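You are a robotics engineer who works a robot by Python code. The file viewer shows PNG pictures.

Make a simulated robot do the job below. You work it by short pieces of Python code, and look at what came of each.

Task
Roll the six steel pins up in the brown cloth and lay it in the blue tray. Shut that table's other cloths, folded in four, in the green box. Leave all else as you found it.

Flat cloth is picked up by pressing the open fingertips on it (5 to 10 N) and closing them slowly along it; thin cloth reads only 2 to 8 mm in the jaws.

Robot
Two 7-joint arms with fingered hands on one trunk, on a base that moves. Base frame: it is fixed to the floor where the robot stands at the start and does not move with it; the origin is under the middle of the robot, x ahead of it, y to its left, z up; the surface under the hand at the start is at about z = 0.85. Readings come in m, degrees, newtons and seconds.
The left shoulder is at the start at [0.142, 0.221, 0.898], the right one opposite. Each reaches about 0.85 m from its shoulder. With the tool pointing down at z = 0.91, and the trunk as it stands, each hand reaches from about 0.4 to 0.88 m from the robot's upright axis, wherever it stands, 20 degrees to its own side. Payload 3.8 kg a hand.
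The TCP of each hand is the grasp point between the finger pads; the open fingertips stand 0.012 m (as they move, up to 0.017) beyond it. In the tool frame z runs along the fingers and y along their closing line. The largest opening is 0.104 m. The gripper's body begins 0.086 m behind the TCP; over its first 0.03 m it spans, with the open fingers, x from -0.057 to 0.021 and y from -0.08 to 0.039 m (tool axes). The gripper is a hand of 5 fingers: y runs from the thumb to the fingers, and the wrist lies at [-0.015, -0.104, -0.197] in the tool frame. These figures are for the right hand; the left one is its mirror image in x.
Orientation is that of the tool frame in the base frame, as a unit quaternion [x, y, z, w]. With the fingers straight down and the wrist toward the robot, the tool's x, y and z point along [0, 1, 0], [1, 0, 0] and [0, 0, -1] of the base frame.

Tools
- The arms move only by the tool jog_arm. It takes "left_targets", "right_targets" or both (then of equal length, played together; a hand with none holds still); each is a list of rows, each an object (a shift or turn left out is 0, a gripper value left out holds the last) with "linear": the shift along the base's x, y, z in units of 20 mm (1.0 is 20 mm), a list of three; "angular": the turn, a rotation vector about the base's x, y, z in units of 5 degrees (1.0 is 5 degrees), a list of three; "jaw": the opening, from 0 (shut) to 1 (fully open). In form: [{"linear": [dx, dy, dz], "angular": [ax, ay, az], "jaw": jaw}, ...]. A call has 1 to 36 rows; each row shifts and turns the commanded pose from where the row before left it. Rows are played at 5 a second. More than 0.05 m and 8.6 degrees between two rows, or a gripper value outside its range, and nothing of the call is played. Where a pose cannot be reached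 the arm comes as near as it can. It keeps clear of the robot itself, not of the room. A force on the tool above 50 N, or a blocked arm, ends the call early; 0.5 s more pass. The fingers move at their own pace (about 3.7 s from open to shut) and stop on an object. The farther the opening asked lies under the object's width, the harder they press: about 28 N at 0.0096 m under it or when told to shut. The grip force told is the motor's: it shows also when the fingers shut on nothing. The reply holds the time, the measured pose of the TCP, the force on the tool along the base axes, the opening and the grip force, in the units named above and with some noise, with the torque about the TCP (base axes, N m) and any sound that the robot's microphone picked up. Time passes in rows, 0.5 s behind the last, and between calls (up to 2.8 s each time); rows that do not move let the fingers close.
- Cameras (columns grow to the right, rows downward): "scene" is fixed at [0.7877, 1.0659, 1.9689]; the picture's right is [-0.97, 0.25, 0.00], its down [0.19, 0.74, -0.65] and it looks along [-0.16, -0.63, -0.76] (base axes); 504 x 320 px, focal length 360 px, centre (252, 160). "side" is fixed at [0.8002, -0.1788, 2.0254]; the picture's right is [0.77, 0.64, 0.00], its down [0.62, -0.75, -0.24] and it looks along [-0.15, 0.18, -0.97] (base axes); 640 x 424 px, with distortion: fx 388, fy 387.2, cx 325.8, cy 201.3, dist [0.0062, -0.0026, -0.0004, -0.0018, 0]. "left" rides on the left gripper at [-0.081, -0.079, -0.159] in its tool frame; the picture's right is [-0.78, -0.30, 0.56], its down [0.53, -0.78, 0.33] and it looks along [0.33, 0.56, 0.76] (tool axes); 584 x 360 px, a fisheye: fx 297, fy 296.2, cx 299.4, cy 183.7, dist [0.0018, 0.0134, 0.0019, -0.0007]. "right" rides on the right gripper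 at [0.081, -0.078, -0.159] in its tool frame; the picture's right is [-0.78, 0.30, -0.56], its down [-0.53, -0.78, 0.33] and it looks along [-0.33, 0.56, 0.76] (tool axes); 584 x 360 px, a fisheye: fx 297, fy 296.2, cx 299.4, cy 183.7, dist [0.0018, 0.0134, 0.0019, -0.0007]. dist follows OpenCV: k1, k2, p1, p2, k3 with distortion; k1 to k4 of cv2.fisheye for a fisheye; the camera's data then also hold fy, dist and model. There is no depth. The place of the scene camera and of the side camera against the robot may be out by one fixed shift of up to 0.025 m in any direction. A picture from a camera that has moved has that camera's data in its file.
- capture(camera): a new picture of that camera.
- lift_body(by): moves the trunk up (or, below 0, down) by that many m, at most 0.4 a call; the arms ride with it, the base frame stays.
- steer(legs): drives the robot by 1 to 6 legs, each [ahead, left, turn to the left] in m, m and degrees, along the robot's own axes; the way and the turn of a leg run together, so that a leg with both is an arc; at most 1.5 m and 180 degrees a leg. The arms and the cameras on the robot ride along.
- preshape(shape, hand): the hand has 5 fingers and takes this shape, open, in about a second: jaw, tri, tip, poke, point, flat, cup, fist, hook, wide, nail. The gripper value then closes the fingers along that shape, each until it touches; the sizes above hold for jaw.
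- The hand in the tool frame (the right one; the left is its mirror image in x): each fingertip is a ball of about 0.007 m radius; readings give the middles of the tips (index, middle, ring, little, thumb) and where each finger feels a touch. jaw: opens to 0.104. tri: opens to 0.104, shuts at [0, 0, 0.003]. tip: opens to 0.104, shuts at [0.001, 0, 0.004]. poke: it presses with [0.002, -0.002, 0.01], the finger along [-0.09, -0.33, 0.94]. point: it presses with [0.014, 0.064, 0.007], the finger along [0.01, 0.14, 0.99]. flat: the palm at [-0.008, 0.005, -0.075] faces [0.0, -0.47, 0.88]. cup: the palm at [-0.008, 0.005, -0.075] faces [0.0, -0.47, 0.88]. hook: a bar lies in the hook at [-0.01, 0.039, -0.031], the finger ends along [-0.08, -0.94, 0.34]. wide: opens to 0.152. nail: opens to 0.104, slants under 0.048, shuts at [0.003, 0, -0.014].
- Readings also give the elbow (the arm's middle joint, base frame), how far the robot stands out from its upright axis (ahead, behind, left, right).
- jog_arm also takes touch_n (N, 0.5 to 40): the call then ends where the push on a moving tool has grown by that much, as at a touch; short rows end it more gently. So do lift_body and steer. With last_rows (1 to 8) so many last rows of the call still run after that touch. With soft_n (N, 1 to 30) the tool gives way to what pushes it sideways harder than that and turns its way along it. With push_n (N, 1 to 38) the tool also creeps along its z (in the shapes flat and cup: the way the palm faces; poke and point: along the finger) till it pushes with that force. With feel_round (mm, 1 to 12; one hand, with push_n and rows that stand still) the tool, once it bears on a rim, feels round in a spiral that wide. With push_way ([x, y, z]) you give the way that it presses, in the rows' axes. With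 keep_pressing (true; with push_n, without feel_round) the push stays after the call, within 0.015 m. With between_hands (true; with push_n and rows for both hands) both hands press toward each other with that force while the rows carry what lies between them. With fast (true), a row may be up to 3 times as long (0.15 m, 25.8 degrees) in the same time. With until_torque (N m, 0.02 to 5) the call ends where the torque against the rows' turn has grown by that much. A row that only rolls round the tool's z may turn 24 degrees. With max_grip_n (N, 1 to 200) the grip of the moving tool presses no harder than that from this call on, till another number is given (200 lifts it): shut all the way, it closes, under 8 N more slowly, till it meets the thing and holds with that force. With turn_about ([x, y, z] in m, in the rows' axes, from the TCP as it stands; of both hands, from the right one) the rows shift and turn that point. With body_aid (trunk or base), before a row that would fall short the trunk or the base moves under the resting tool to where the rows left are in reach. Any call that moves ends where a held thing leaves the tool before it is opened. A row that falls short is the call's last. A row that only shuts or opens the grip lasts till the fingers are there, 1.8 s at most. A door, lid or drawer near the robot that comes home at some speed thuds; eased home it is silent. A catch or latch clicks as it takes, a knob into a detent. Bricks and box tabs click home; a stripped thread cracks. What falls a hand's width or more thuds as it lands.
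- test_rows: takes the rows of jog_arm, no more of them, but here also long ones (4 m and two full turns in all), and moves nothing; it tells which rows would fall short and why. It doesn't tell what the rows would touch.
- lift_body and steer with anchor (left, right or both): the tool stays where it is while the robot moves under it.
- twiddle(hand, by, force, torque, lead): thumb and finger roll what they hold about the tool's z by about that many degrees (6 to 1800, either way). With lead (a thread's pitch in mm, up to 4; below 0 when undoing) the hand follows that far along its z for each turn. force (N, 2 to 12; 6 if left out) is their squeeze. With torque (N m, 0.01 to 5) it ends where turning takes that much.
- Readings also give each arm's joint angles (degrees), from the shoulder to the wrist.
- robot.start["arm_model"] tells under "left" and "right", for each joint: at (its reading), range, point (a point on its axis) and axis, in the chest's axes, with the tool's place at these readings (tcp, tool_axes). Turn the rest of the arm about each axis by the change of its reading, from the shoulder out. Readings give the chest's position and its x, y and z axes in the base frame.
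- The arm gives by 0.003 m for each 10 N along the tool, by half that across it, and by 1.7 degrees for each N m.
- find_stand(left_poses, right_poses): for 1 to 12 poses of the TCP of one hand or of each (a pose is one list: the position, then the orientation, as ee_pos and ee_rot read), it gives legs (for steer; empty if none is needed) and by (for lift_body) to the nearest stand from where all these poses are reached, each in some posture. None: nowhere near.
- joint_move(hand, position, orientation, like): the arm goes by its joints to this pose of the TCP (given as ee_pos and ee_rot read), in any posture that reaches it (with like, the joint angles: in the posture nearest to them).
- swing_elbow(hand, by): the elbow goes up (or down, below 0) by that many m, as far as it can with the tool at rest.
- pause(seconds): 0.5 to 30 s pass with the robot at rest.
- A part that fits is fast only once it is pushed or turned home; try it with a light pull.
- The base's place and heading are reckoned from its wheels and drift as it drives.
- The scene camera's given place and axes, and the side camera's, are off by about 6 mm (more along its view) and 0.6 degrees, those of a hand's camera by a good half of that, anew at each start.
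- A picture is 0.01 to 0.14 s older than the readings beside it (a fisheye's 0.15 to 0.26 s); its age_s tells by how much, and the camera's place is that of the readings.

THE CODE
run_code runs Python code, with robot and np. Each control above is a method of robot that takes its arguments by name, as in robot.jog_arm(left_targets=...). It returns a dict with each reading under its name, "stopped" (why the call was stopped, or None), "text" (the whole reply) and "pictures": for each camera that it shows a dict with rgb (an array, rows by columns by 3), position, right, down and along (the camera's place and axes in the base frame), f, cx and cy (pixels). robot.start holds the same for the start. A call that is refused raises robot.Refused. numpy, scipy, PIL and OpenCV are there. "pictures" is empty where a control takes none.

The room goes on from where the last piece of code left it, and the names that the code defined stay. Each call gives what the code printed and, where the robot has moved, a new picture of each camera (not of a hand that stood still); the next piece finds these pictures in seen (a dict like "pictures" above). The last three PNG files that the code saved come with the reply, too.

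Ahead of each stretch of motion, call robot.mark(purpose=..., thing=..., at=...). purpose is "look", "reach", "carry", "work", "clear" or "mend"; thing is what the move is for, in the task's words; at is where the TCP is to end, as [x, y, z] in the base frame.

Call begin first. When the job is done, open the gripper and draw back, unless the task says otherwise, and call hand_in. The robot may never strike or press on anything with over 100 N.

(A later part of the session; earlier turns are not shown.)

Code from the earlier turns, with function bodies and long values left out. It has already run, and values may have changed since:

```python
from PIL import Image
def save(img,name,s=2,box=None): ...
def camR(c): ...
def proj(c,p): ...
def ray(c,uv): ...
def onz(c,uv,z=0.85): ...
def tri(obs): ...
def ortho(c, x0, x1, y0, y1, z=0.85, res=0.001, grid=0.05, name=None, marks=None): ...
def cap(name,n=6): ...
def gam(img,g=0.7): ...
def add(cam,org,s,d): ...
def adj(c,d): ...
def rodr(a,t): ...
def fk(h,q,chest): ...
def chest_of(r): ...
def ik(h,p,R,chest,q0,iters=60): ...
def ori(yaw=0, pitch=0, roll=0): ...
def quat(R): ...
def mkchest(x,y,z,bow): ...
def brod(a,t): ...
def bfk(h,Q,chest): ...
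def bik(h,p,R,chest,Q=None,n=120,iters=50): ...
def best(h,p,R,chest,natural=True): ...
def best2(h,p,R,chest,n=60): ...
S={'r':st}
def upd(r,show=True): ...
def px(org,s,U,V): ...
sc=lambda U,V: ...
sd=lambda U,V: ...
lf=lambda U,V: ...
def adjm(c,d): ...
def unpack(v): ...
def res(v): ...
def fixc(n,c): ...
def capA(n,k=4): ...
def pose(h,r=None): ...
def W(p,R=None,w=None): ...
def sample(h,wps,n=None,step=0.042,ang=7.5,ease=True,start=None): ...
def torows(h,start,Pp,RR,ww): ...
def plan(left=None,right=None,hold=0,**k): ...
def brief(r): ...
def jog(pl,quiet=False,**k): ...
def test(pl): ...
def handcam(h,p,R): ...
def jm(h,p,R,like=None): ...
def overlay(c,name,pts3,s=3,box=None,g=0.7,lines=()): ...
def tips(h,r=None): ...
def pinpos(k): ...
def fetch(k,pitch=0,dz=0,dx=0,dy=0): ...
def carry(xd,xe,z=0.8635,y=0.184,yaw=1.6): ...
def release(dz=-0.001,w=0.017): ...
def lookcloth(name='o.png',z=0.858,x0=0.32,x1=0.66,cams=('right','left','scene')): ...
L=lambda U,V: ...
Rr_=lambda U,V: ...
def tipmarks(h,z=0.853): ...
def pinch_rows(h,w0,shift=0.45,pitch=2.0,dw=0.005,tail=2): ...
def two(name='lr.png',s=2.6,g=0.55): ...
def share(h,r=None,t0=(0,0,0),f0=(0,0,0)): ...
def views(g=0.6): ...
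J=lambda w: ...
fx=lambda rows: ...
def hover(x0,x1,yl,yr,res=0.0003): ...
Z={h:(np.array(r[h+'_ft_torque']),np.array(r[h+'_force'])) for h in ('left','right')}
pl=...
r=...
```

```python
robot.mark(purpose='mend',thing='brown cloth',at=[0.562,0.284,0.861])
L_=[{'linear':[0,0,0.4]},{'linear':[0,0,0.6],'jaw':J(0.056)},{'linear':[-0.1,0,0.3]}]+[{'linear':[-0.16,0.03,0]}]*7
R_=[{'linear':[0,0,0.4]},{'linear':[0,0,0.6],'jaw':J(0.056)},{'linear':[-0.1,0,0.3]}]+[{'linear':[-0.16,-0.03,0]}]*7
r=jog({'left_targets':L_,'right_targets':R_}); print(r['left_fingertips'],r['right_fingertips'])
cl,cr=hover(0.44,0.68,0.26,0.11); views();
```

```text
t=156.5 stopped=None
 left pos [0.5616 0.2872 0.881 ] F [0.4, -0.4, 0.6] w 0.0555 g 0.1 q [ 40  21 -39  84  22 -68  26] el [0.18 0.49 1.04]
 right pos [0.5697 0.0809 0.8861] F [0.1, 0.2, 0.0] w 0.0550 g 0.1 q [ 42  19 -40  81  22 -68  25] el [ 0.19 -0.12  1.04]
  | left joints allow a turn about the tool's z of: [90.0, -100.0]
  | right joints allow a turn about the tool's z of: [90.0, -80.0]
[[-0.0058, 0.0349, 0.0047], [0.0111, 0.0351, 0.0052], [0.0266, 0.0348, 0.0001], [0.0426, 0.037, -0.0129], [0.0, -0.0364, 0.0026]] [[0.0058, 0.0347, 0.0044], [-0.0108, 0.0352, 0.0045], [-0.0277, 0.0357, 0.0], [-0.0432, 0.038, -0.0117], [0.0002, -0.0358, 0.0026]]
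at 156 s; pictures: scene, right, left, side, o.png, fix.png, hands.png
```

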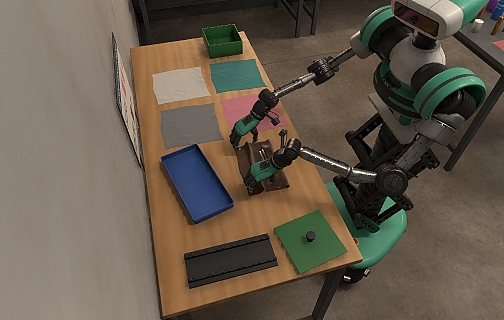

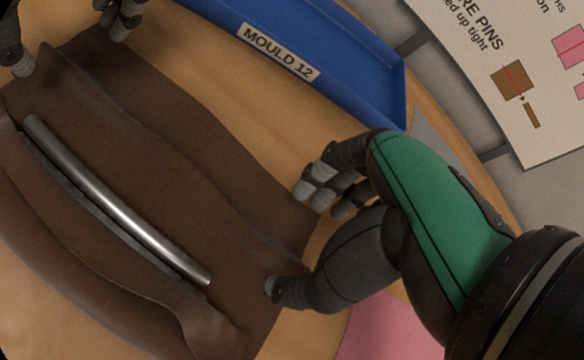

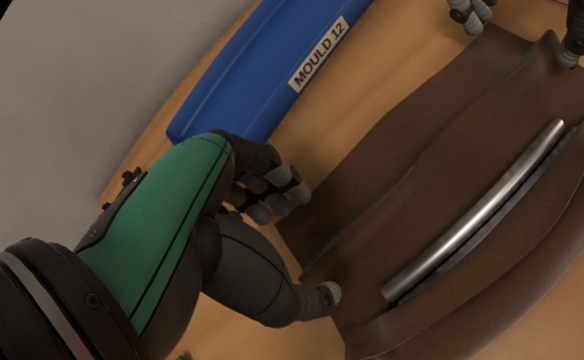

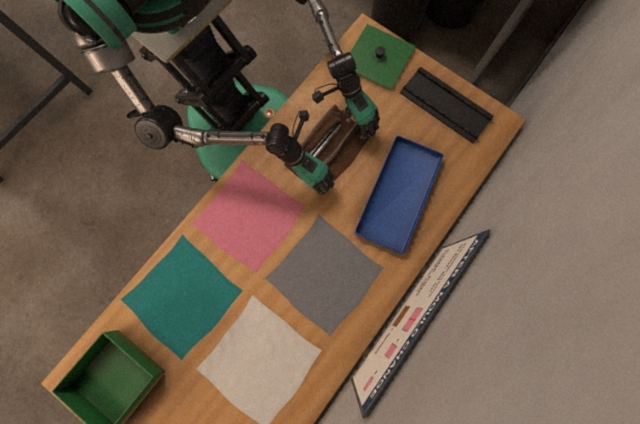

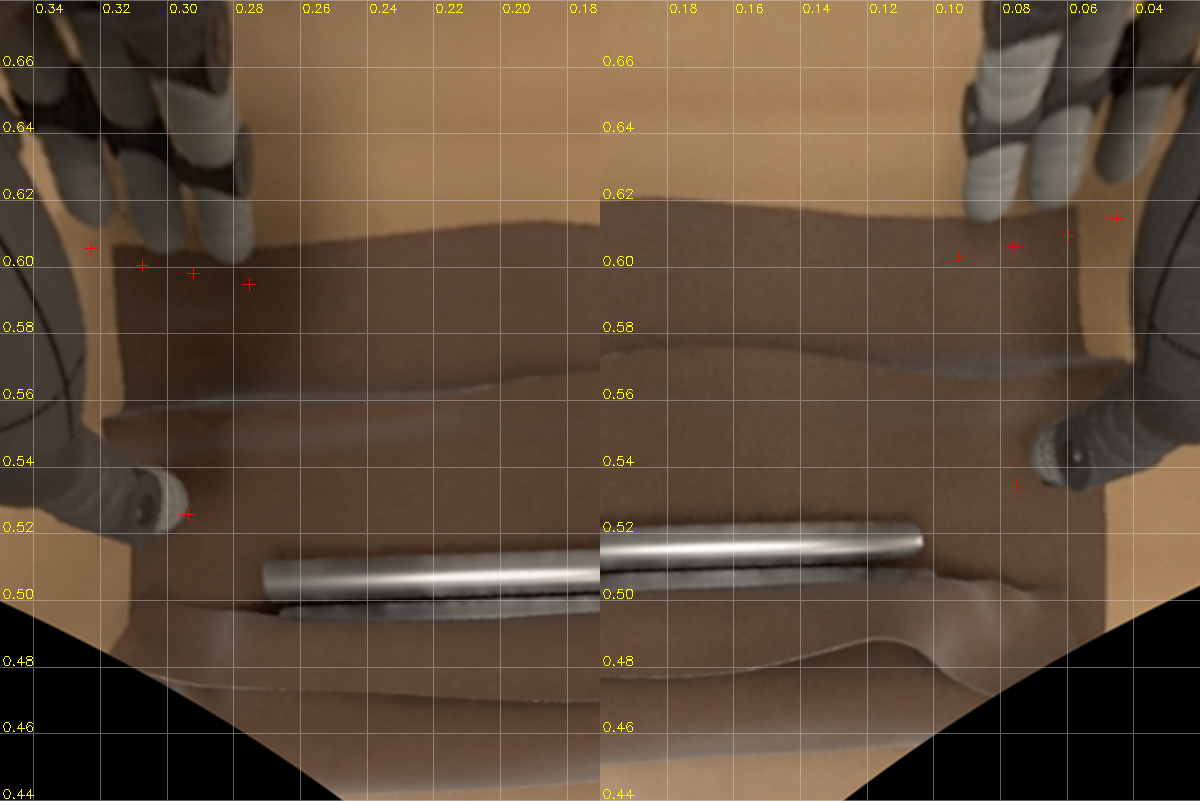

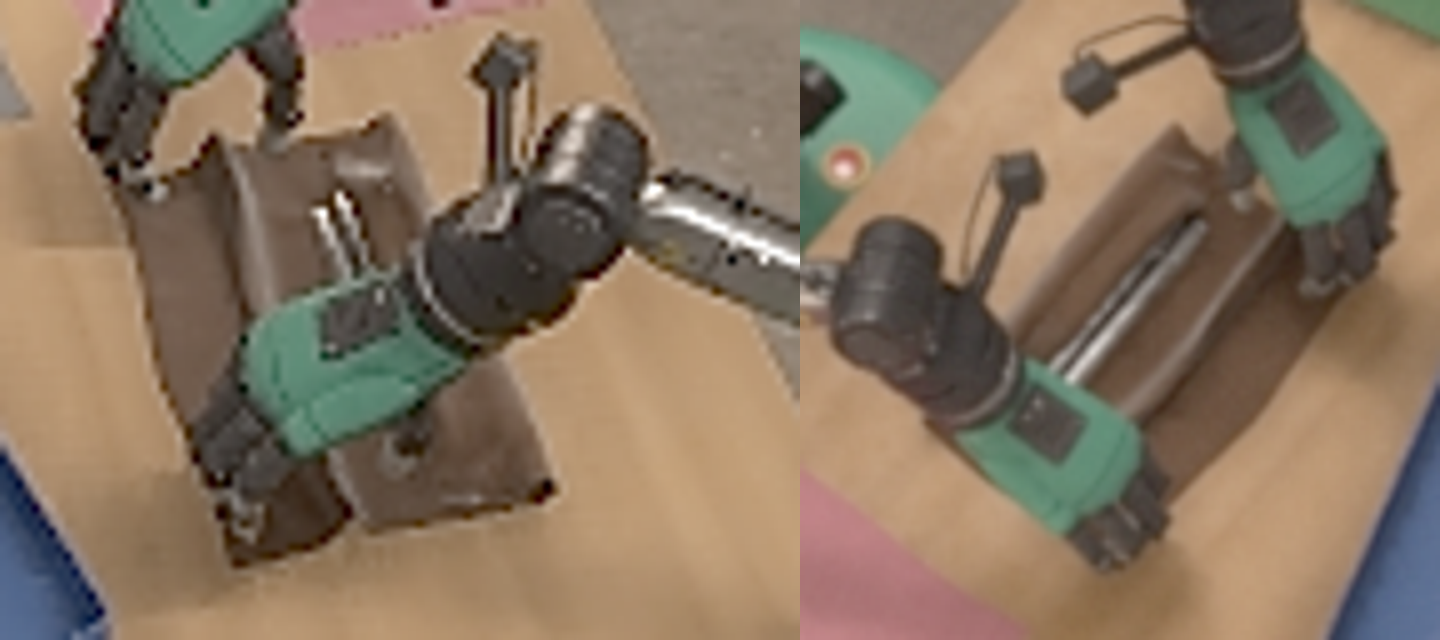

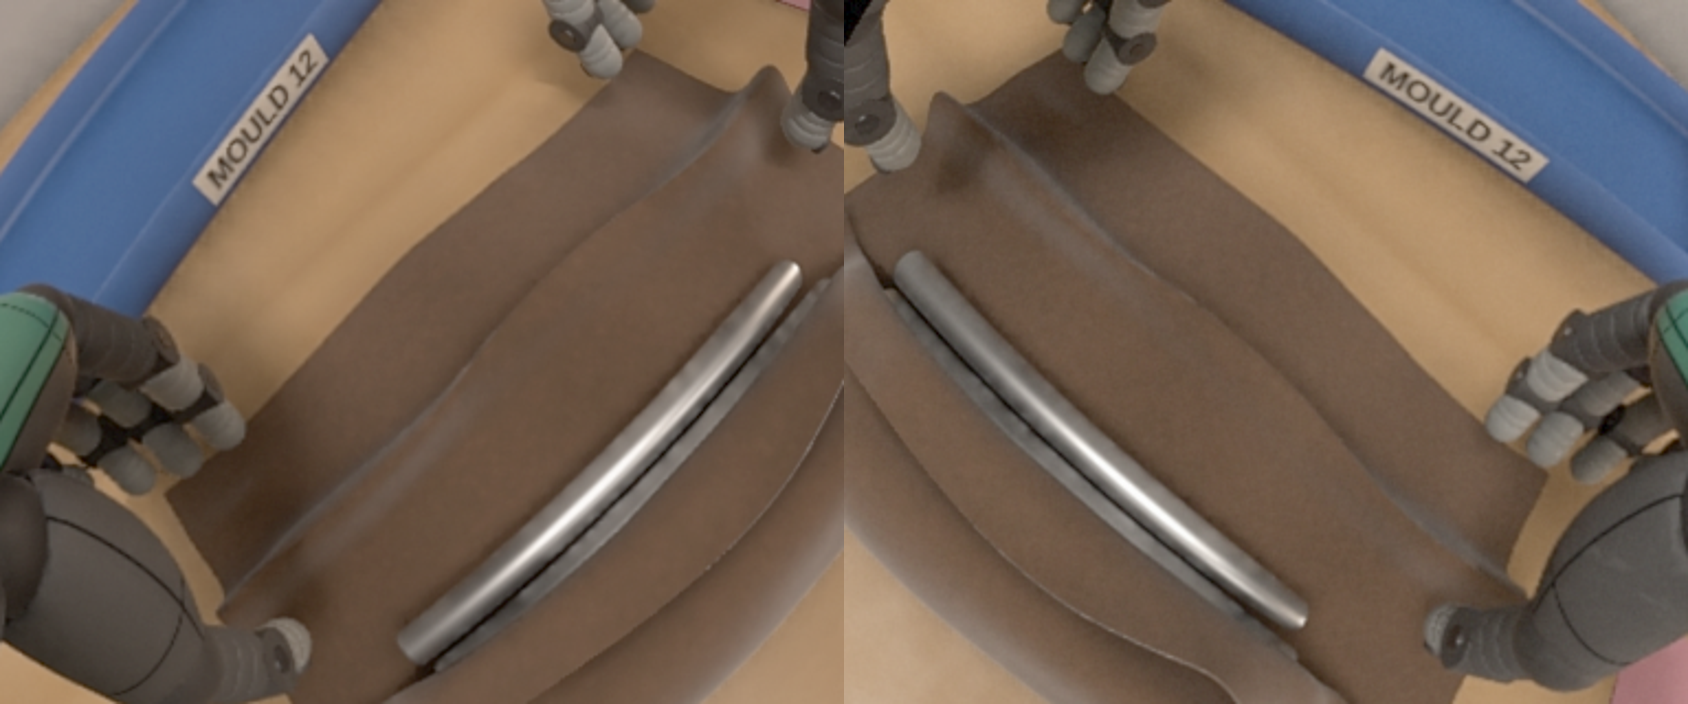

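```python
robot.mark(purpose='mend',thing='brown cloth',at=[0.585,0.283,0.862])
def rot(h,deg):
    p,R=pose(h); d=R[:,1]*[1,1,0]; d/=np.linalg.norm(d); return [float(x) for x in np.cross(d,[0,0,1])*deg/5]
def along(h,m,dz=0):
    p,R=pose(h); d=R[:,1]*[1,1,0]; d/=np.linalg.norm(d); return [float(x) for x in (d*m+[0,0,dz])/0.02]
pl={'left_targets':[{'linear':[0.15,0,-0.55],'angular':rot('left',-0.3)},{'linear':[0,0,-0.3]}]+[{'linear':[0,0,0]}]*4,'right_targets':[{'linear':[0.25,0,-0.55],'angular':rot('right',-0.5)},{'linear':[0,0,-0.3]}]+[{'linear':[0,0,0]}]*4}
r=jog(pl,push_n=5,quiet=True)
for h in Z: share(h,t0=Z[h][0],f0=Z[h][1])
pl={h+'_targets':[{'linear':along(h,0.0025),'jaw':J(0.0555-0.005*(i+1))} for i in range(6)] for h in Z}
r=jog(pl,push_n=5)
for h in Z: share(h,t0=Z[h][0],f0=Z[h][1])
views();
```

```text
left F [0.6 0.2 3.3] centre of push x 0.0144 y 0.0264 thumb share 0.11 tips z [0.0038 0.0052 0.0001 0.0026] y [ 0.0335  0.0351 -0.0364]
right F [ 0.3 -0.6  5. ] centre of push x -0.0097 y 0.0375 thumb share -0.04 tips z [0.0044 0.0045 0.     0.0026] y [ 0.0347  0.0352 -0.0358]
t=159.8 stopped=None
 left pos [0.5793 0.2844 0.8595] F [0.1, 0.7, 5.0] w 0.0201 g 2.7 q [ 41  18 -40  76  22 -63  24] el [0.19 0.47 1.04]
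 right pos [0.5892 0.0835 0.8649] F [0.1, 0.2, 4.8] w 0.0217 g 2.2 q [ 44  16 -40  71  23 -63  23] el [ 0.2  -0.1   1.05]
  | left joints allow a turn about the tool's z of: [70.0, -90.0]
  | right joints allow a turn about the tool's z of: [80.0, -60.0]
left F [0.  1.  4.3] centre of push x -0.0093 y 0.0158 thumb share -0.12 tips z [0.0029 0.0021 0.     0.0008] y [ 0.0118  0.0141 -0.0106]
right F [-0.2  0.1  5.1] centre of push x -0.0049 y 0.0037 thumb share 0.43 tips z [0.0024 0.0025 0.0003 0.0014] y [ 0.0146  0.0157 -0.0117]
at 160 s; pictures: scene, right, left, side, fix.png, hands.png
```

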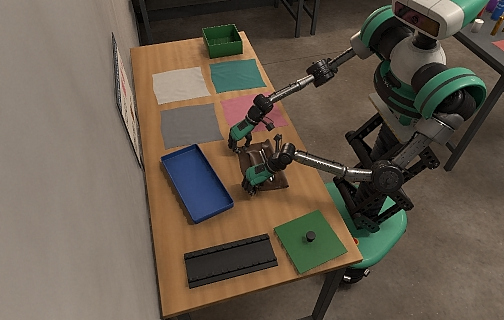

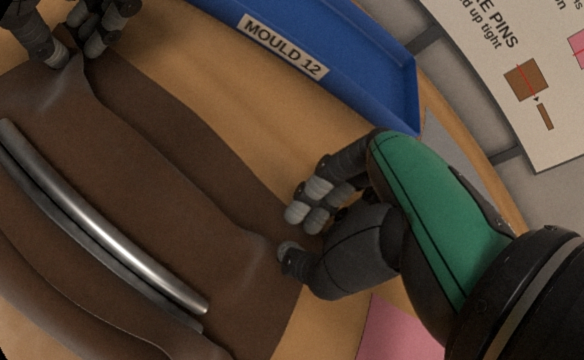

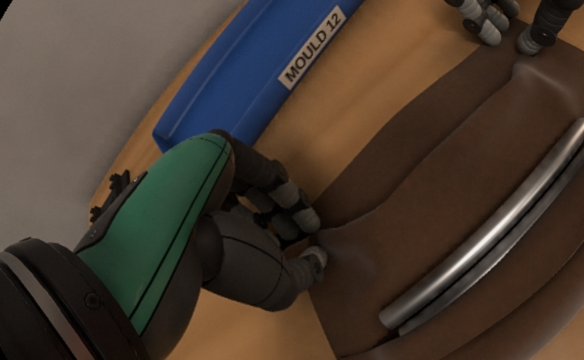

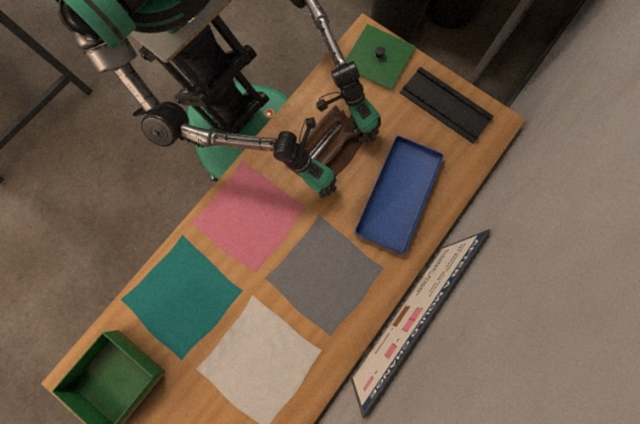

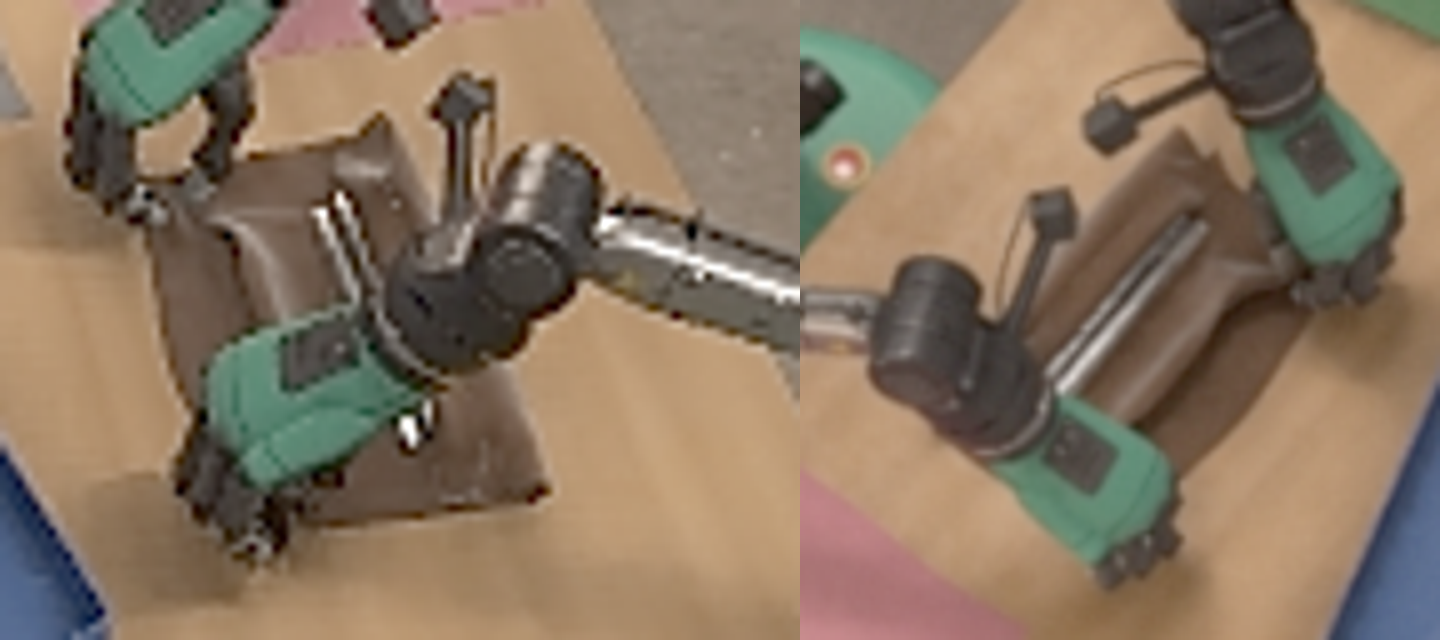

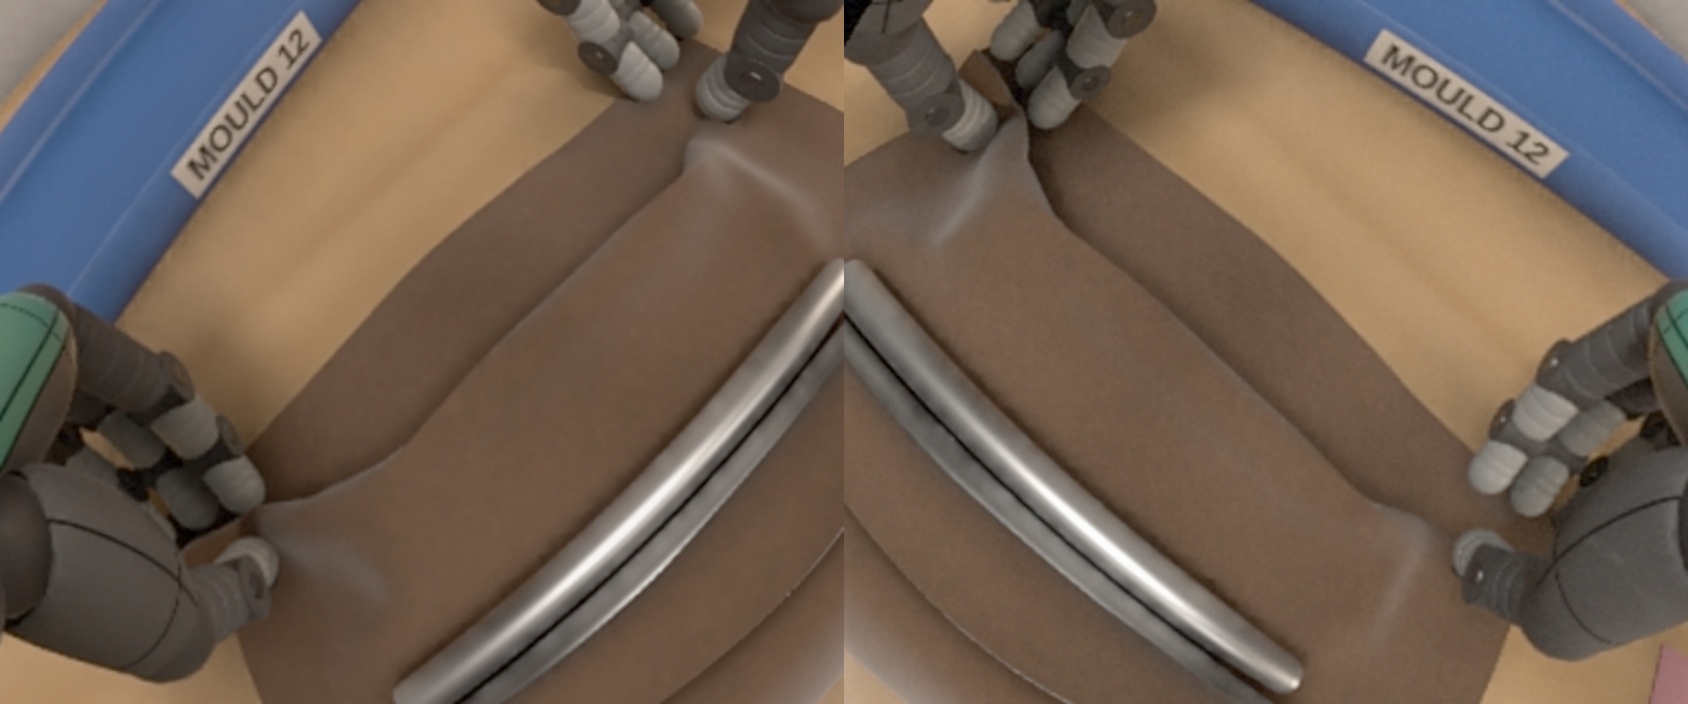

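```python
cl=capA('left',8); save(gam(cl['rgb'],0.5),'l2.png',10,(440,0,584,110))
cr=capA('right',8); save(gam(cr['rgb'],0.5),'r2.png',8,(200,160,370,330))
a=ortho(cl,0.48,0.68,0.02,0.20,z=0.853,res=0.0003,grid=0.02,marks=tipmarks('right')); b=ortho(cr,0.48,0.68,0.02,0.20,z=0.854,res=0.0003,grid=0.02,marks=tipmarks('right'))
Image.fromarray(gam(np.hstack([a,b]))).save('o.png')
```

```text
at 160 s; pictures: l2.png, r2.png, o.png
```

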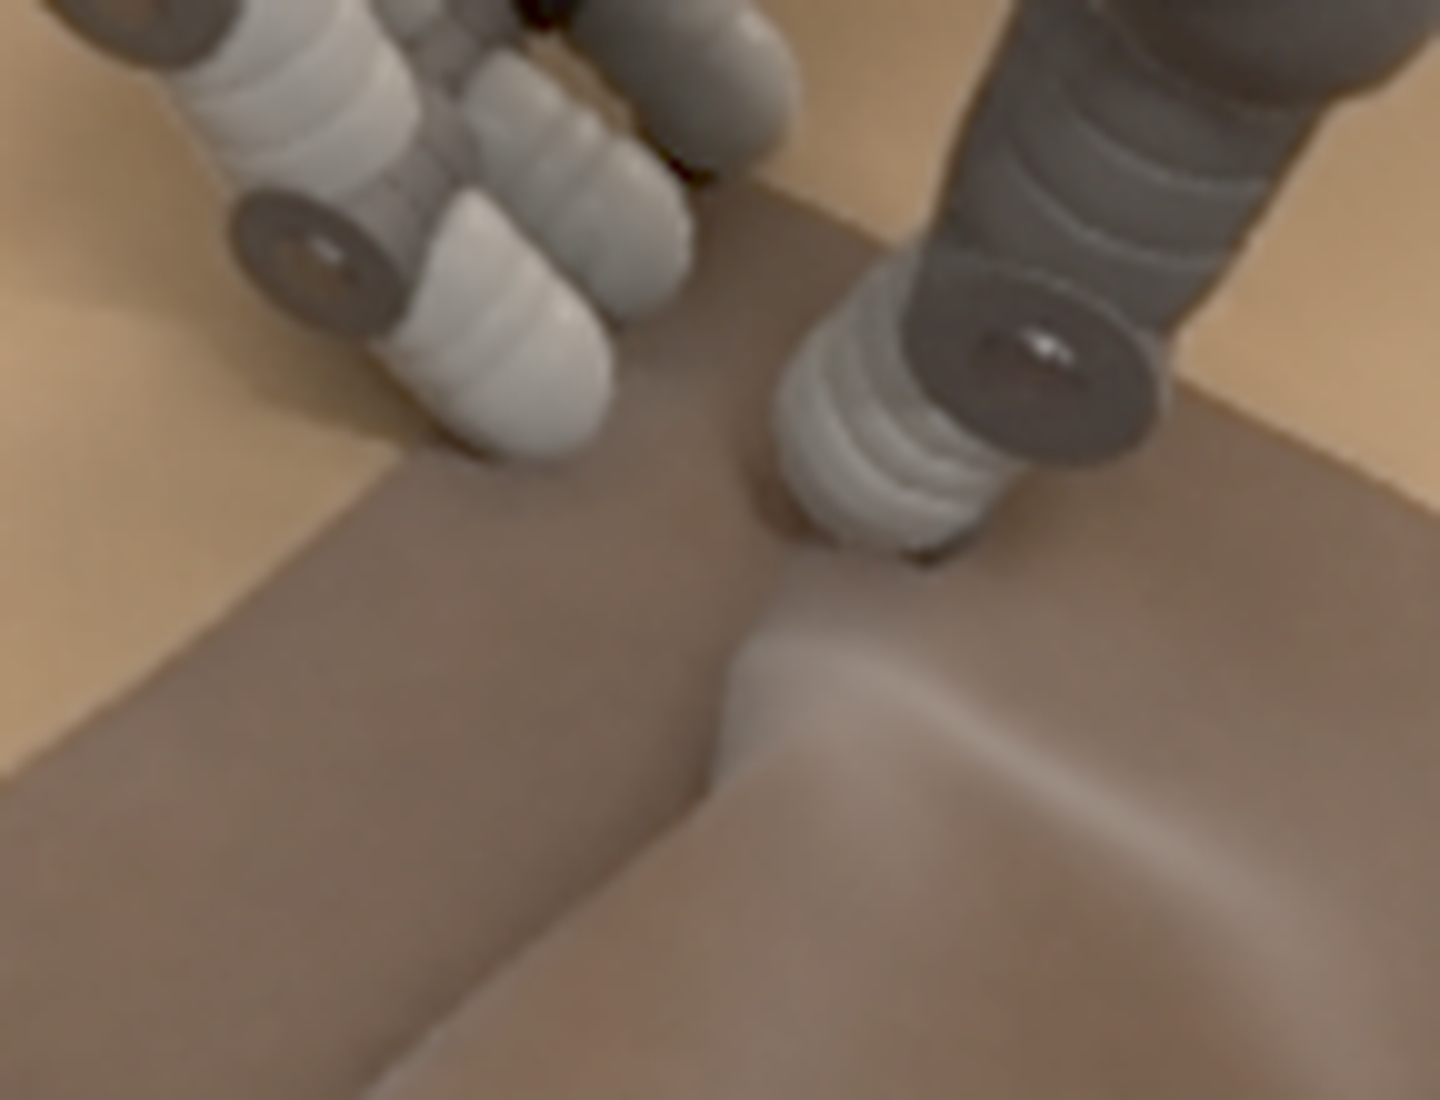

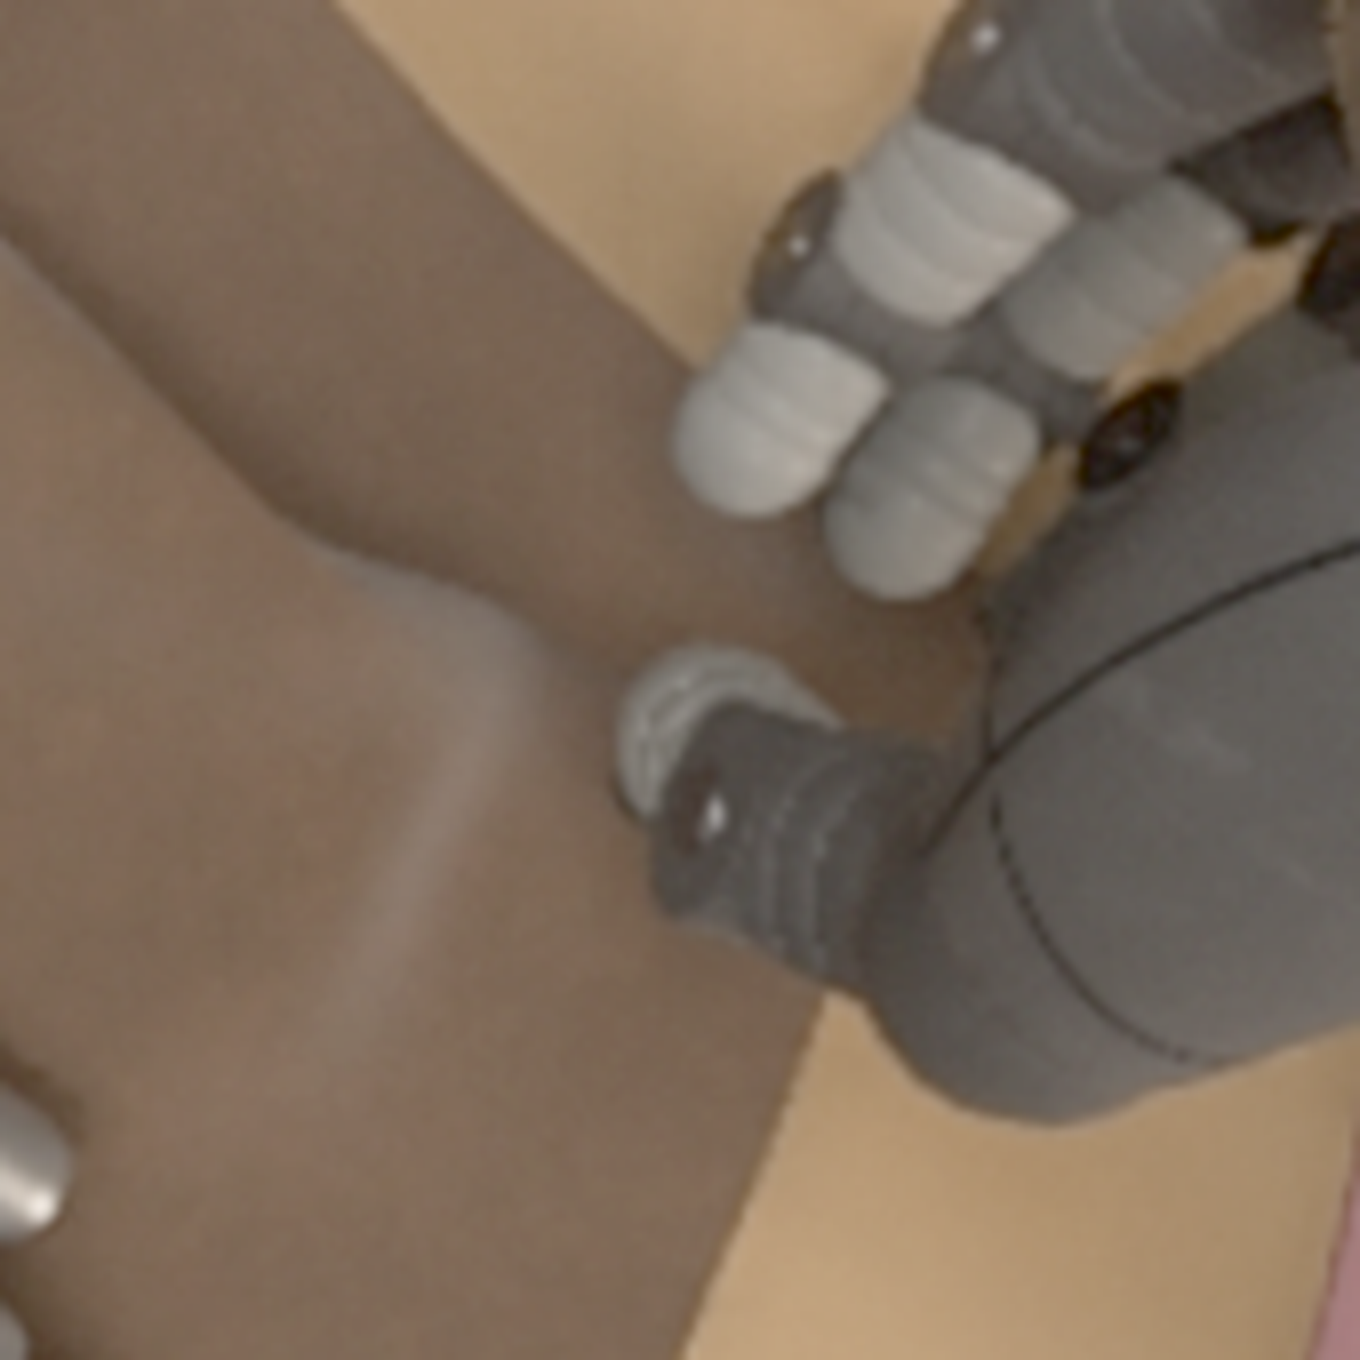

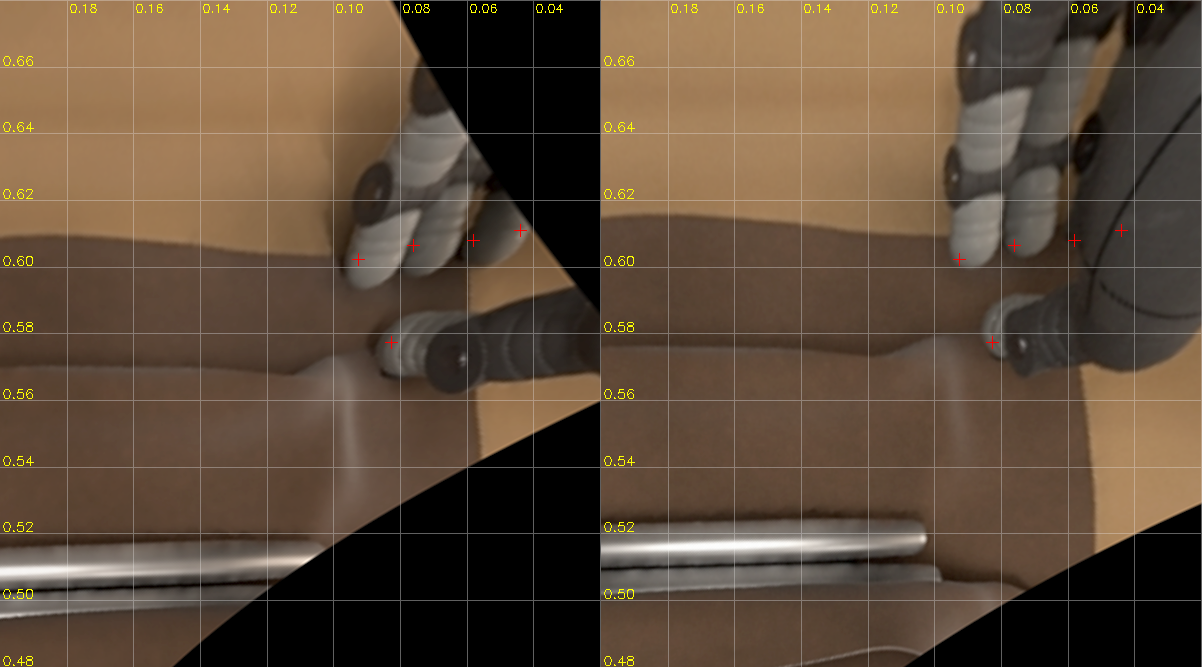

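```python
print(S['r']['text'])
views()
```

```text
time: 159.8
left_ee_pos: [0.5793, 0.2844, 0.8595]
left_ee_rot: [0.767, 0.642, 0.002, 0.0]
left_force: [0.1, 0.7, 5.0]
left_ft_torque: [0.02, 0.0, 0.0]
left_width: 0.0201
left_grasp_force: 2.7
left_shape: jaw
left_fingertips: [[-0.0054, 0.0118, 0.0029], [0.0114, 0.0141, 0.0021], [0.0268, 0.012, 0.0], [0.042, 0.0143, -0.0122], [-0.0014, -0.0106, 0.0008]]
left_joint angles: [41.4, 17.9, -40.1, 75.5, 21.6, -62.9, 24.0]
left_elbow: [0.19, 0.4741, 1.039]
right_ee_pos: [0.5892, 0.0835, 0.8649]
right_ee_rot: [0.643, 0.765, -0.002, -0.006]
right_force: [0.1, 0.2, 4.8]
right_ft_torque: [-0.03, 0.01, -0.01]
right_width: 0.0217
right_grasp_force: 2.2
right_shape: jaw
right_fingertips: [[0.0066, 0.0146, 0.0024], [-0.0104, 0.0157, 0.0025], [-0.0282, 0.0143, 0.0003], [-0.0426, 0.0146, -0.0126], [0.0012, -0.0117, 0.0014]]
right_joint angles: [44.0, 15.5, -40.0, 71.4, 22.6, -63.0, 22.8]
right_elbow: [0.1999, -0.0998, 1.0459]
left joints allow a turn about the tool's z of: [70.0, -90.0]
right joints allow a turn about the tool's z of: [80.0, -60.0]
trunk travel left (down, up): [-0.32, 0.137]
robot x, y, heading: [-0.0288, 0.1791, -0.3]
stands out: [0.68, 0.39, 0.37, 0.36]
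chest position: [-0.0457, 0.1817, 1.2489]
chest axes: [[0.9988, -0.0038, -0.0496], [0.0038, 1.0, -0.0001], [0.0496, -0.0001, 0.9988]]
at 160 s; pictures: fix.png, hands.png
```

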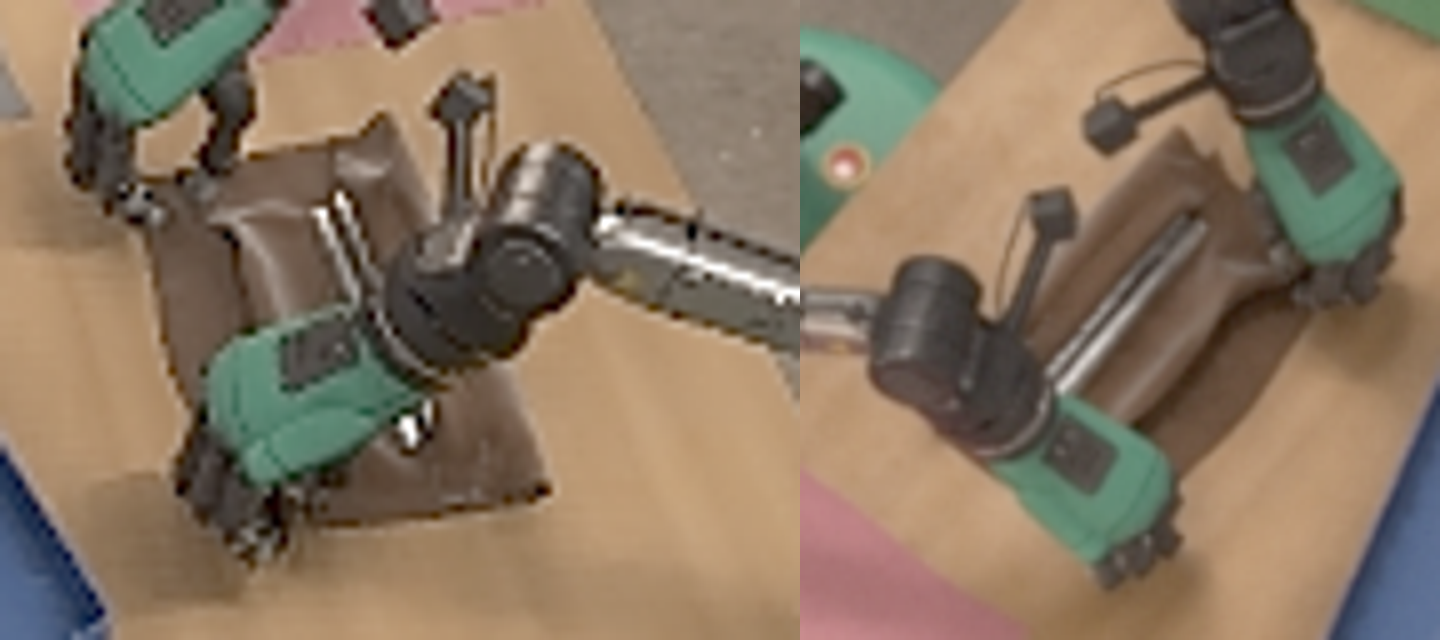

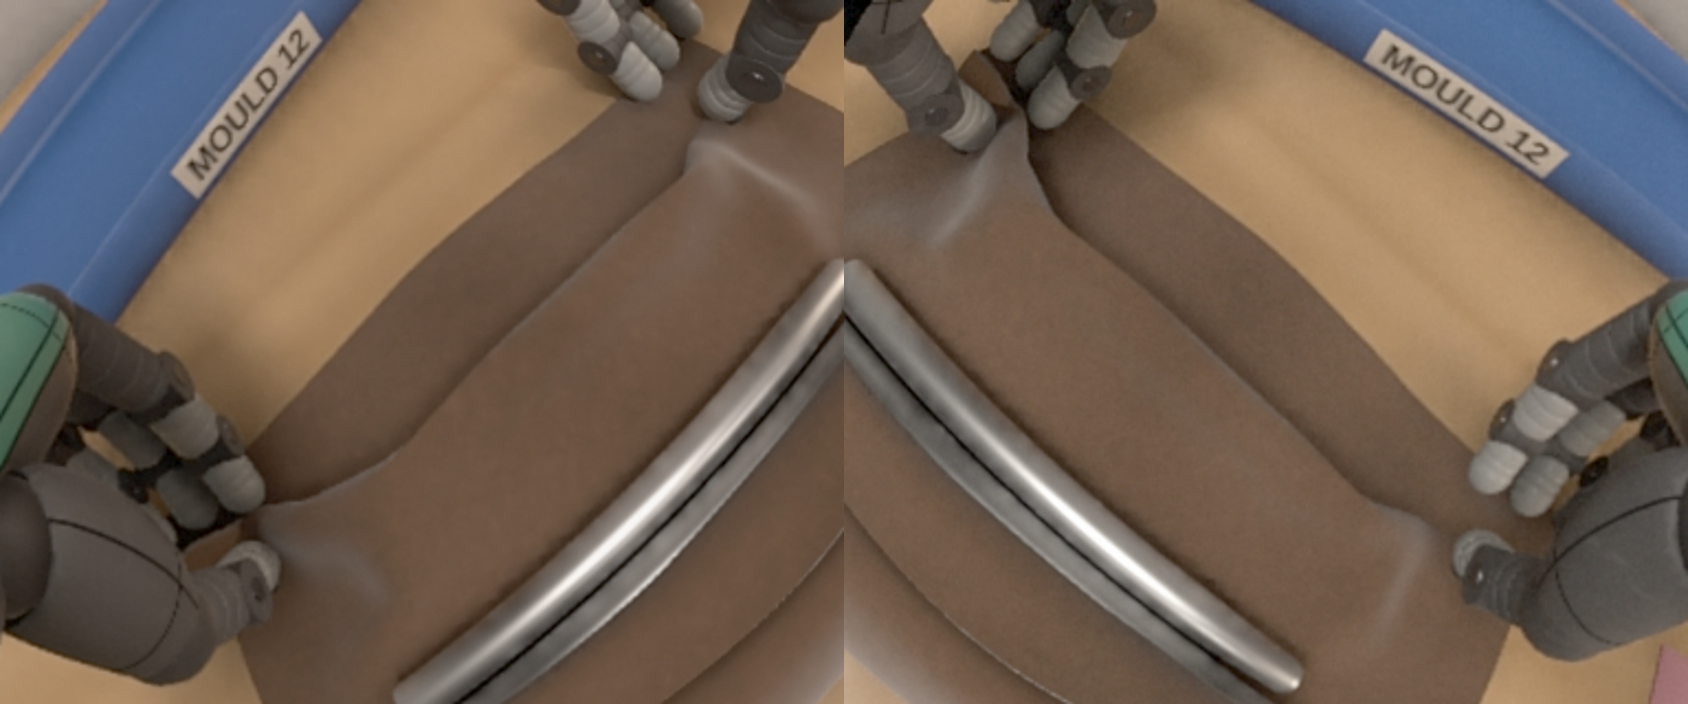

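```python
cl=capA('left',4); cr=capA('right',4)
mk=tipmarks('left')+tipmarks('right') if isinstance(tipmarks('left'),list) else list(tipmarks('left'))+list(tipmarks('right'))
a=ortho(cl,0.40,0.66,0.02,0.35,z=0.853,res=0.0004,grid=0.02,marks=mk); b=ortho(cr,0.40,0.66,0.02,0.35,z=0.856,res=0.0004,grid=0.02,marks=mk)
Image.fromarray(gam(np.hstack([a,b]))).save('o.png')
two()
print(tips('left').round(4)); print(tips('right').round(4)); print(Z)
```

```text
[[0.59   0.277  0.8566]
 [0.5952 0.2931 0.8575]
 [0.5958 0.3087 0.8596]
 [0.6007 0.3232 0.8719]
 [0.5686 0.2849 0.8587]]
[[0.6024 0.0925 0.8624]
 [0.6064 0.076  0.8622]
 [0.6081 0.0582 0.8643]
 [0.6111 0.044  0.8771]
 [0.5775 0.0827 0.8636]]
{'left': (array([0.06, 0.06, 0.02]), array([ 0.1, -0.3,  0.7])), 'right': (array([-0.01,  0.03,  0.01]), array([ 0.3,  0.1, -0.3]))}
at 160 s; pictures: o.png, l.png, r.png
```

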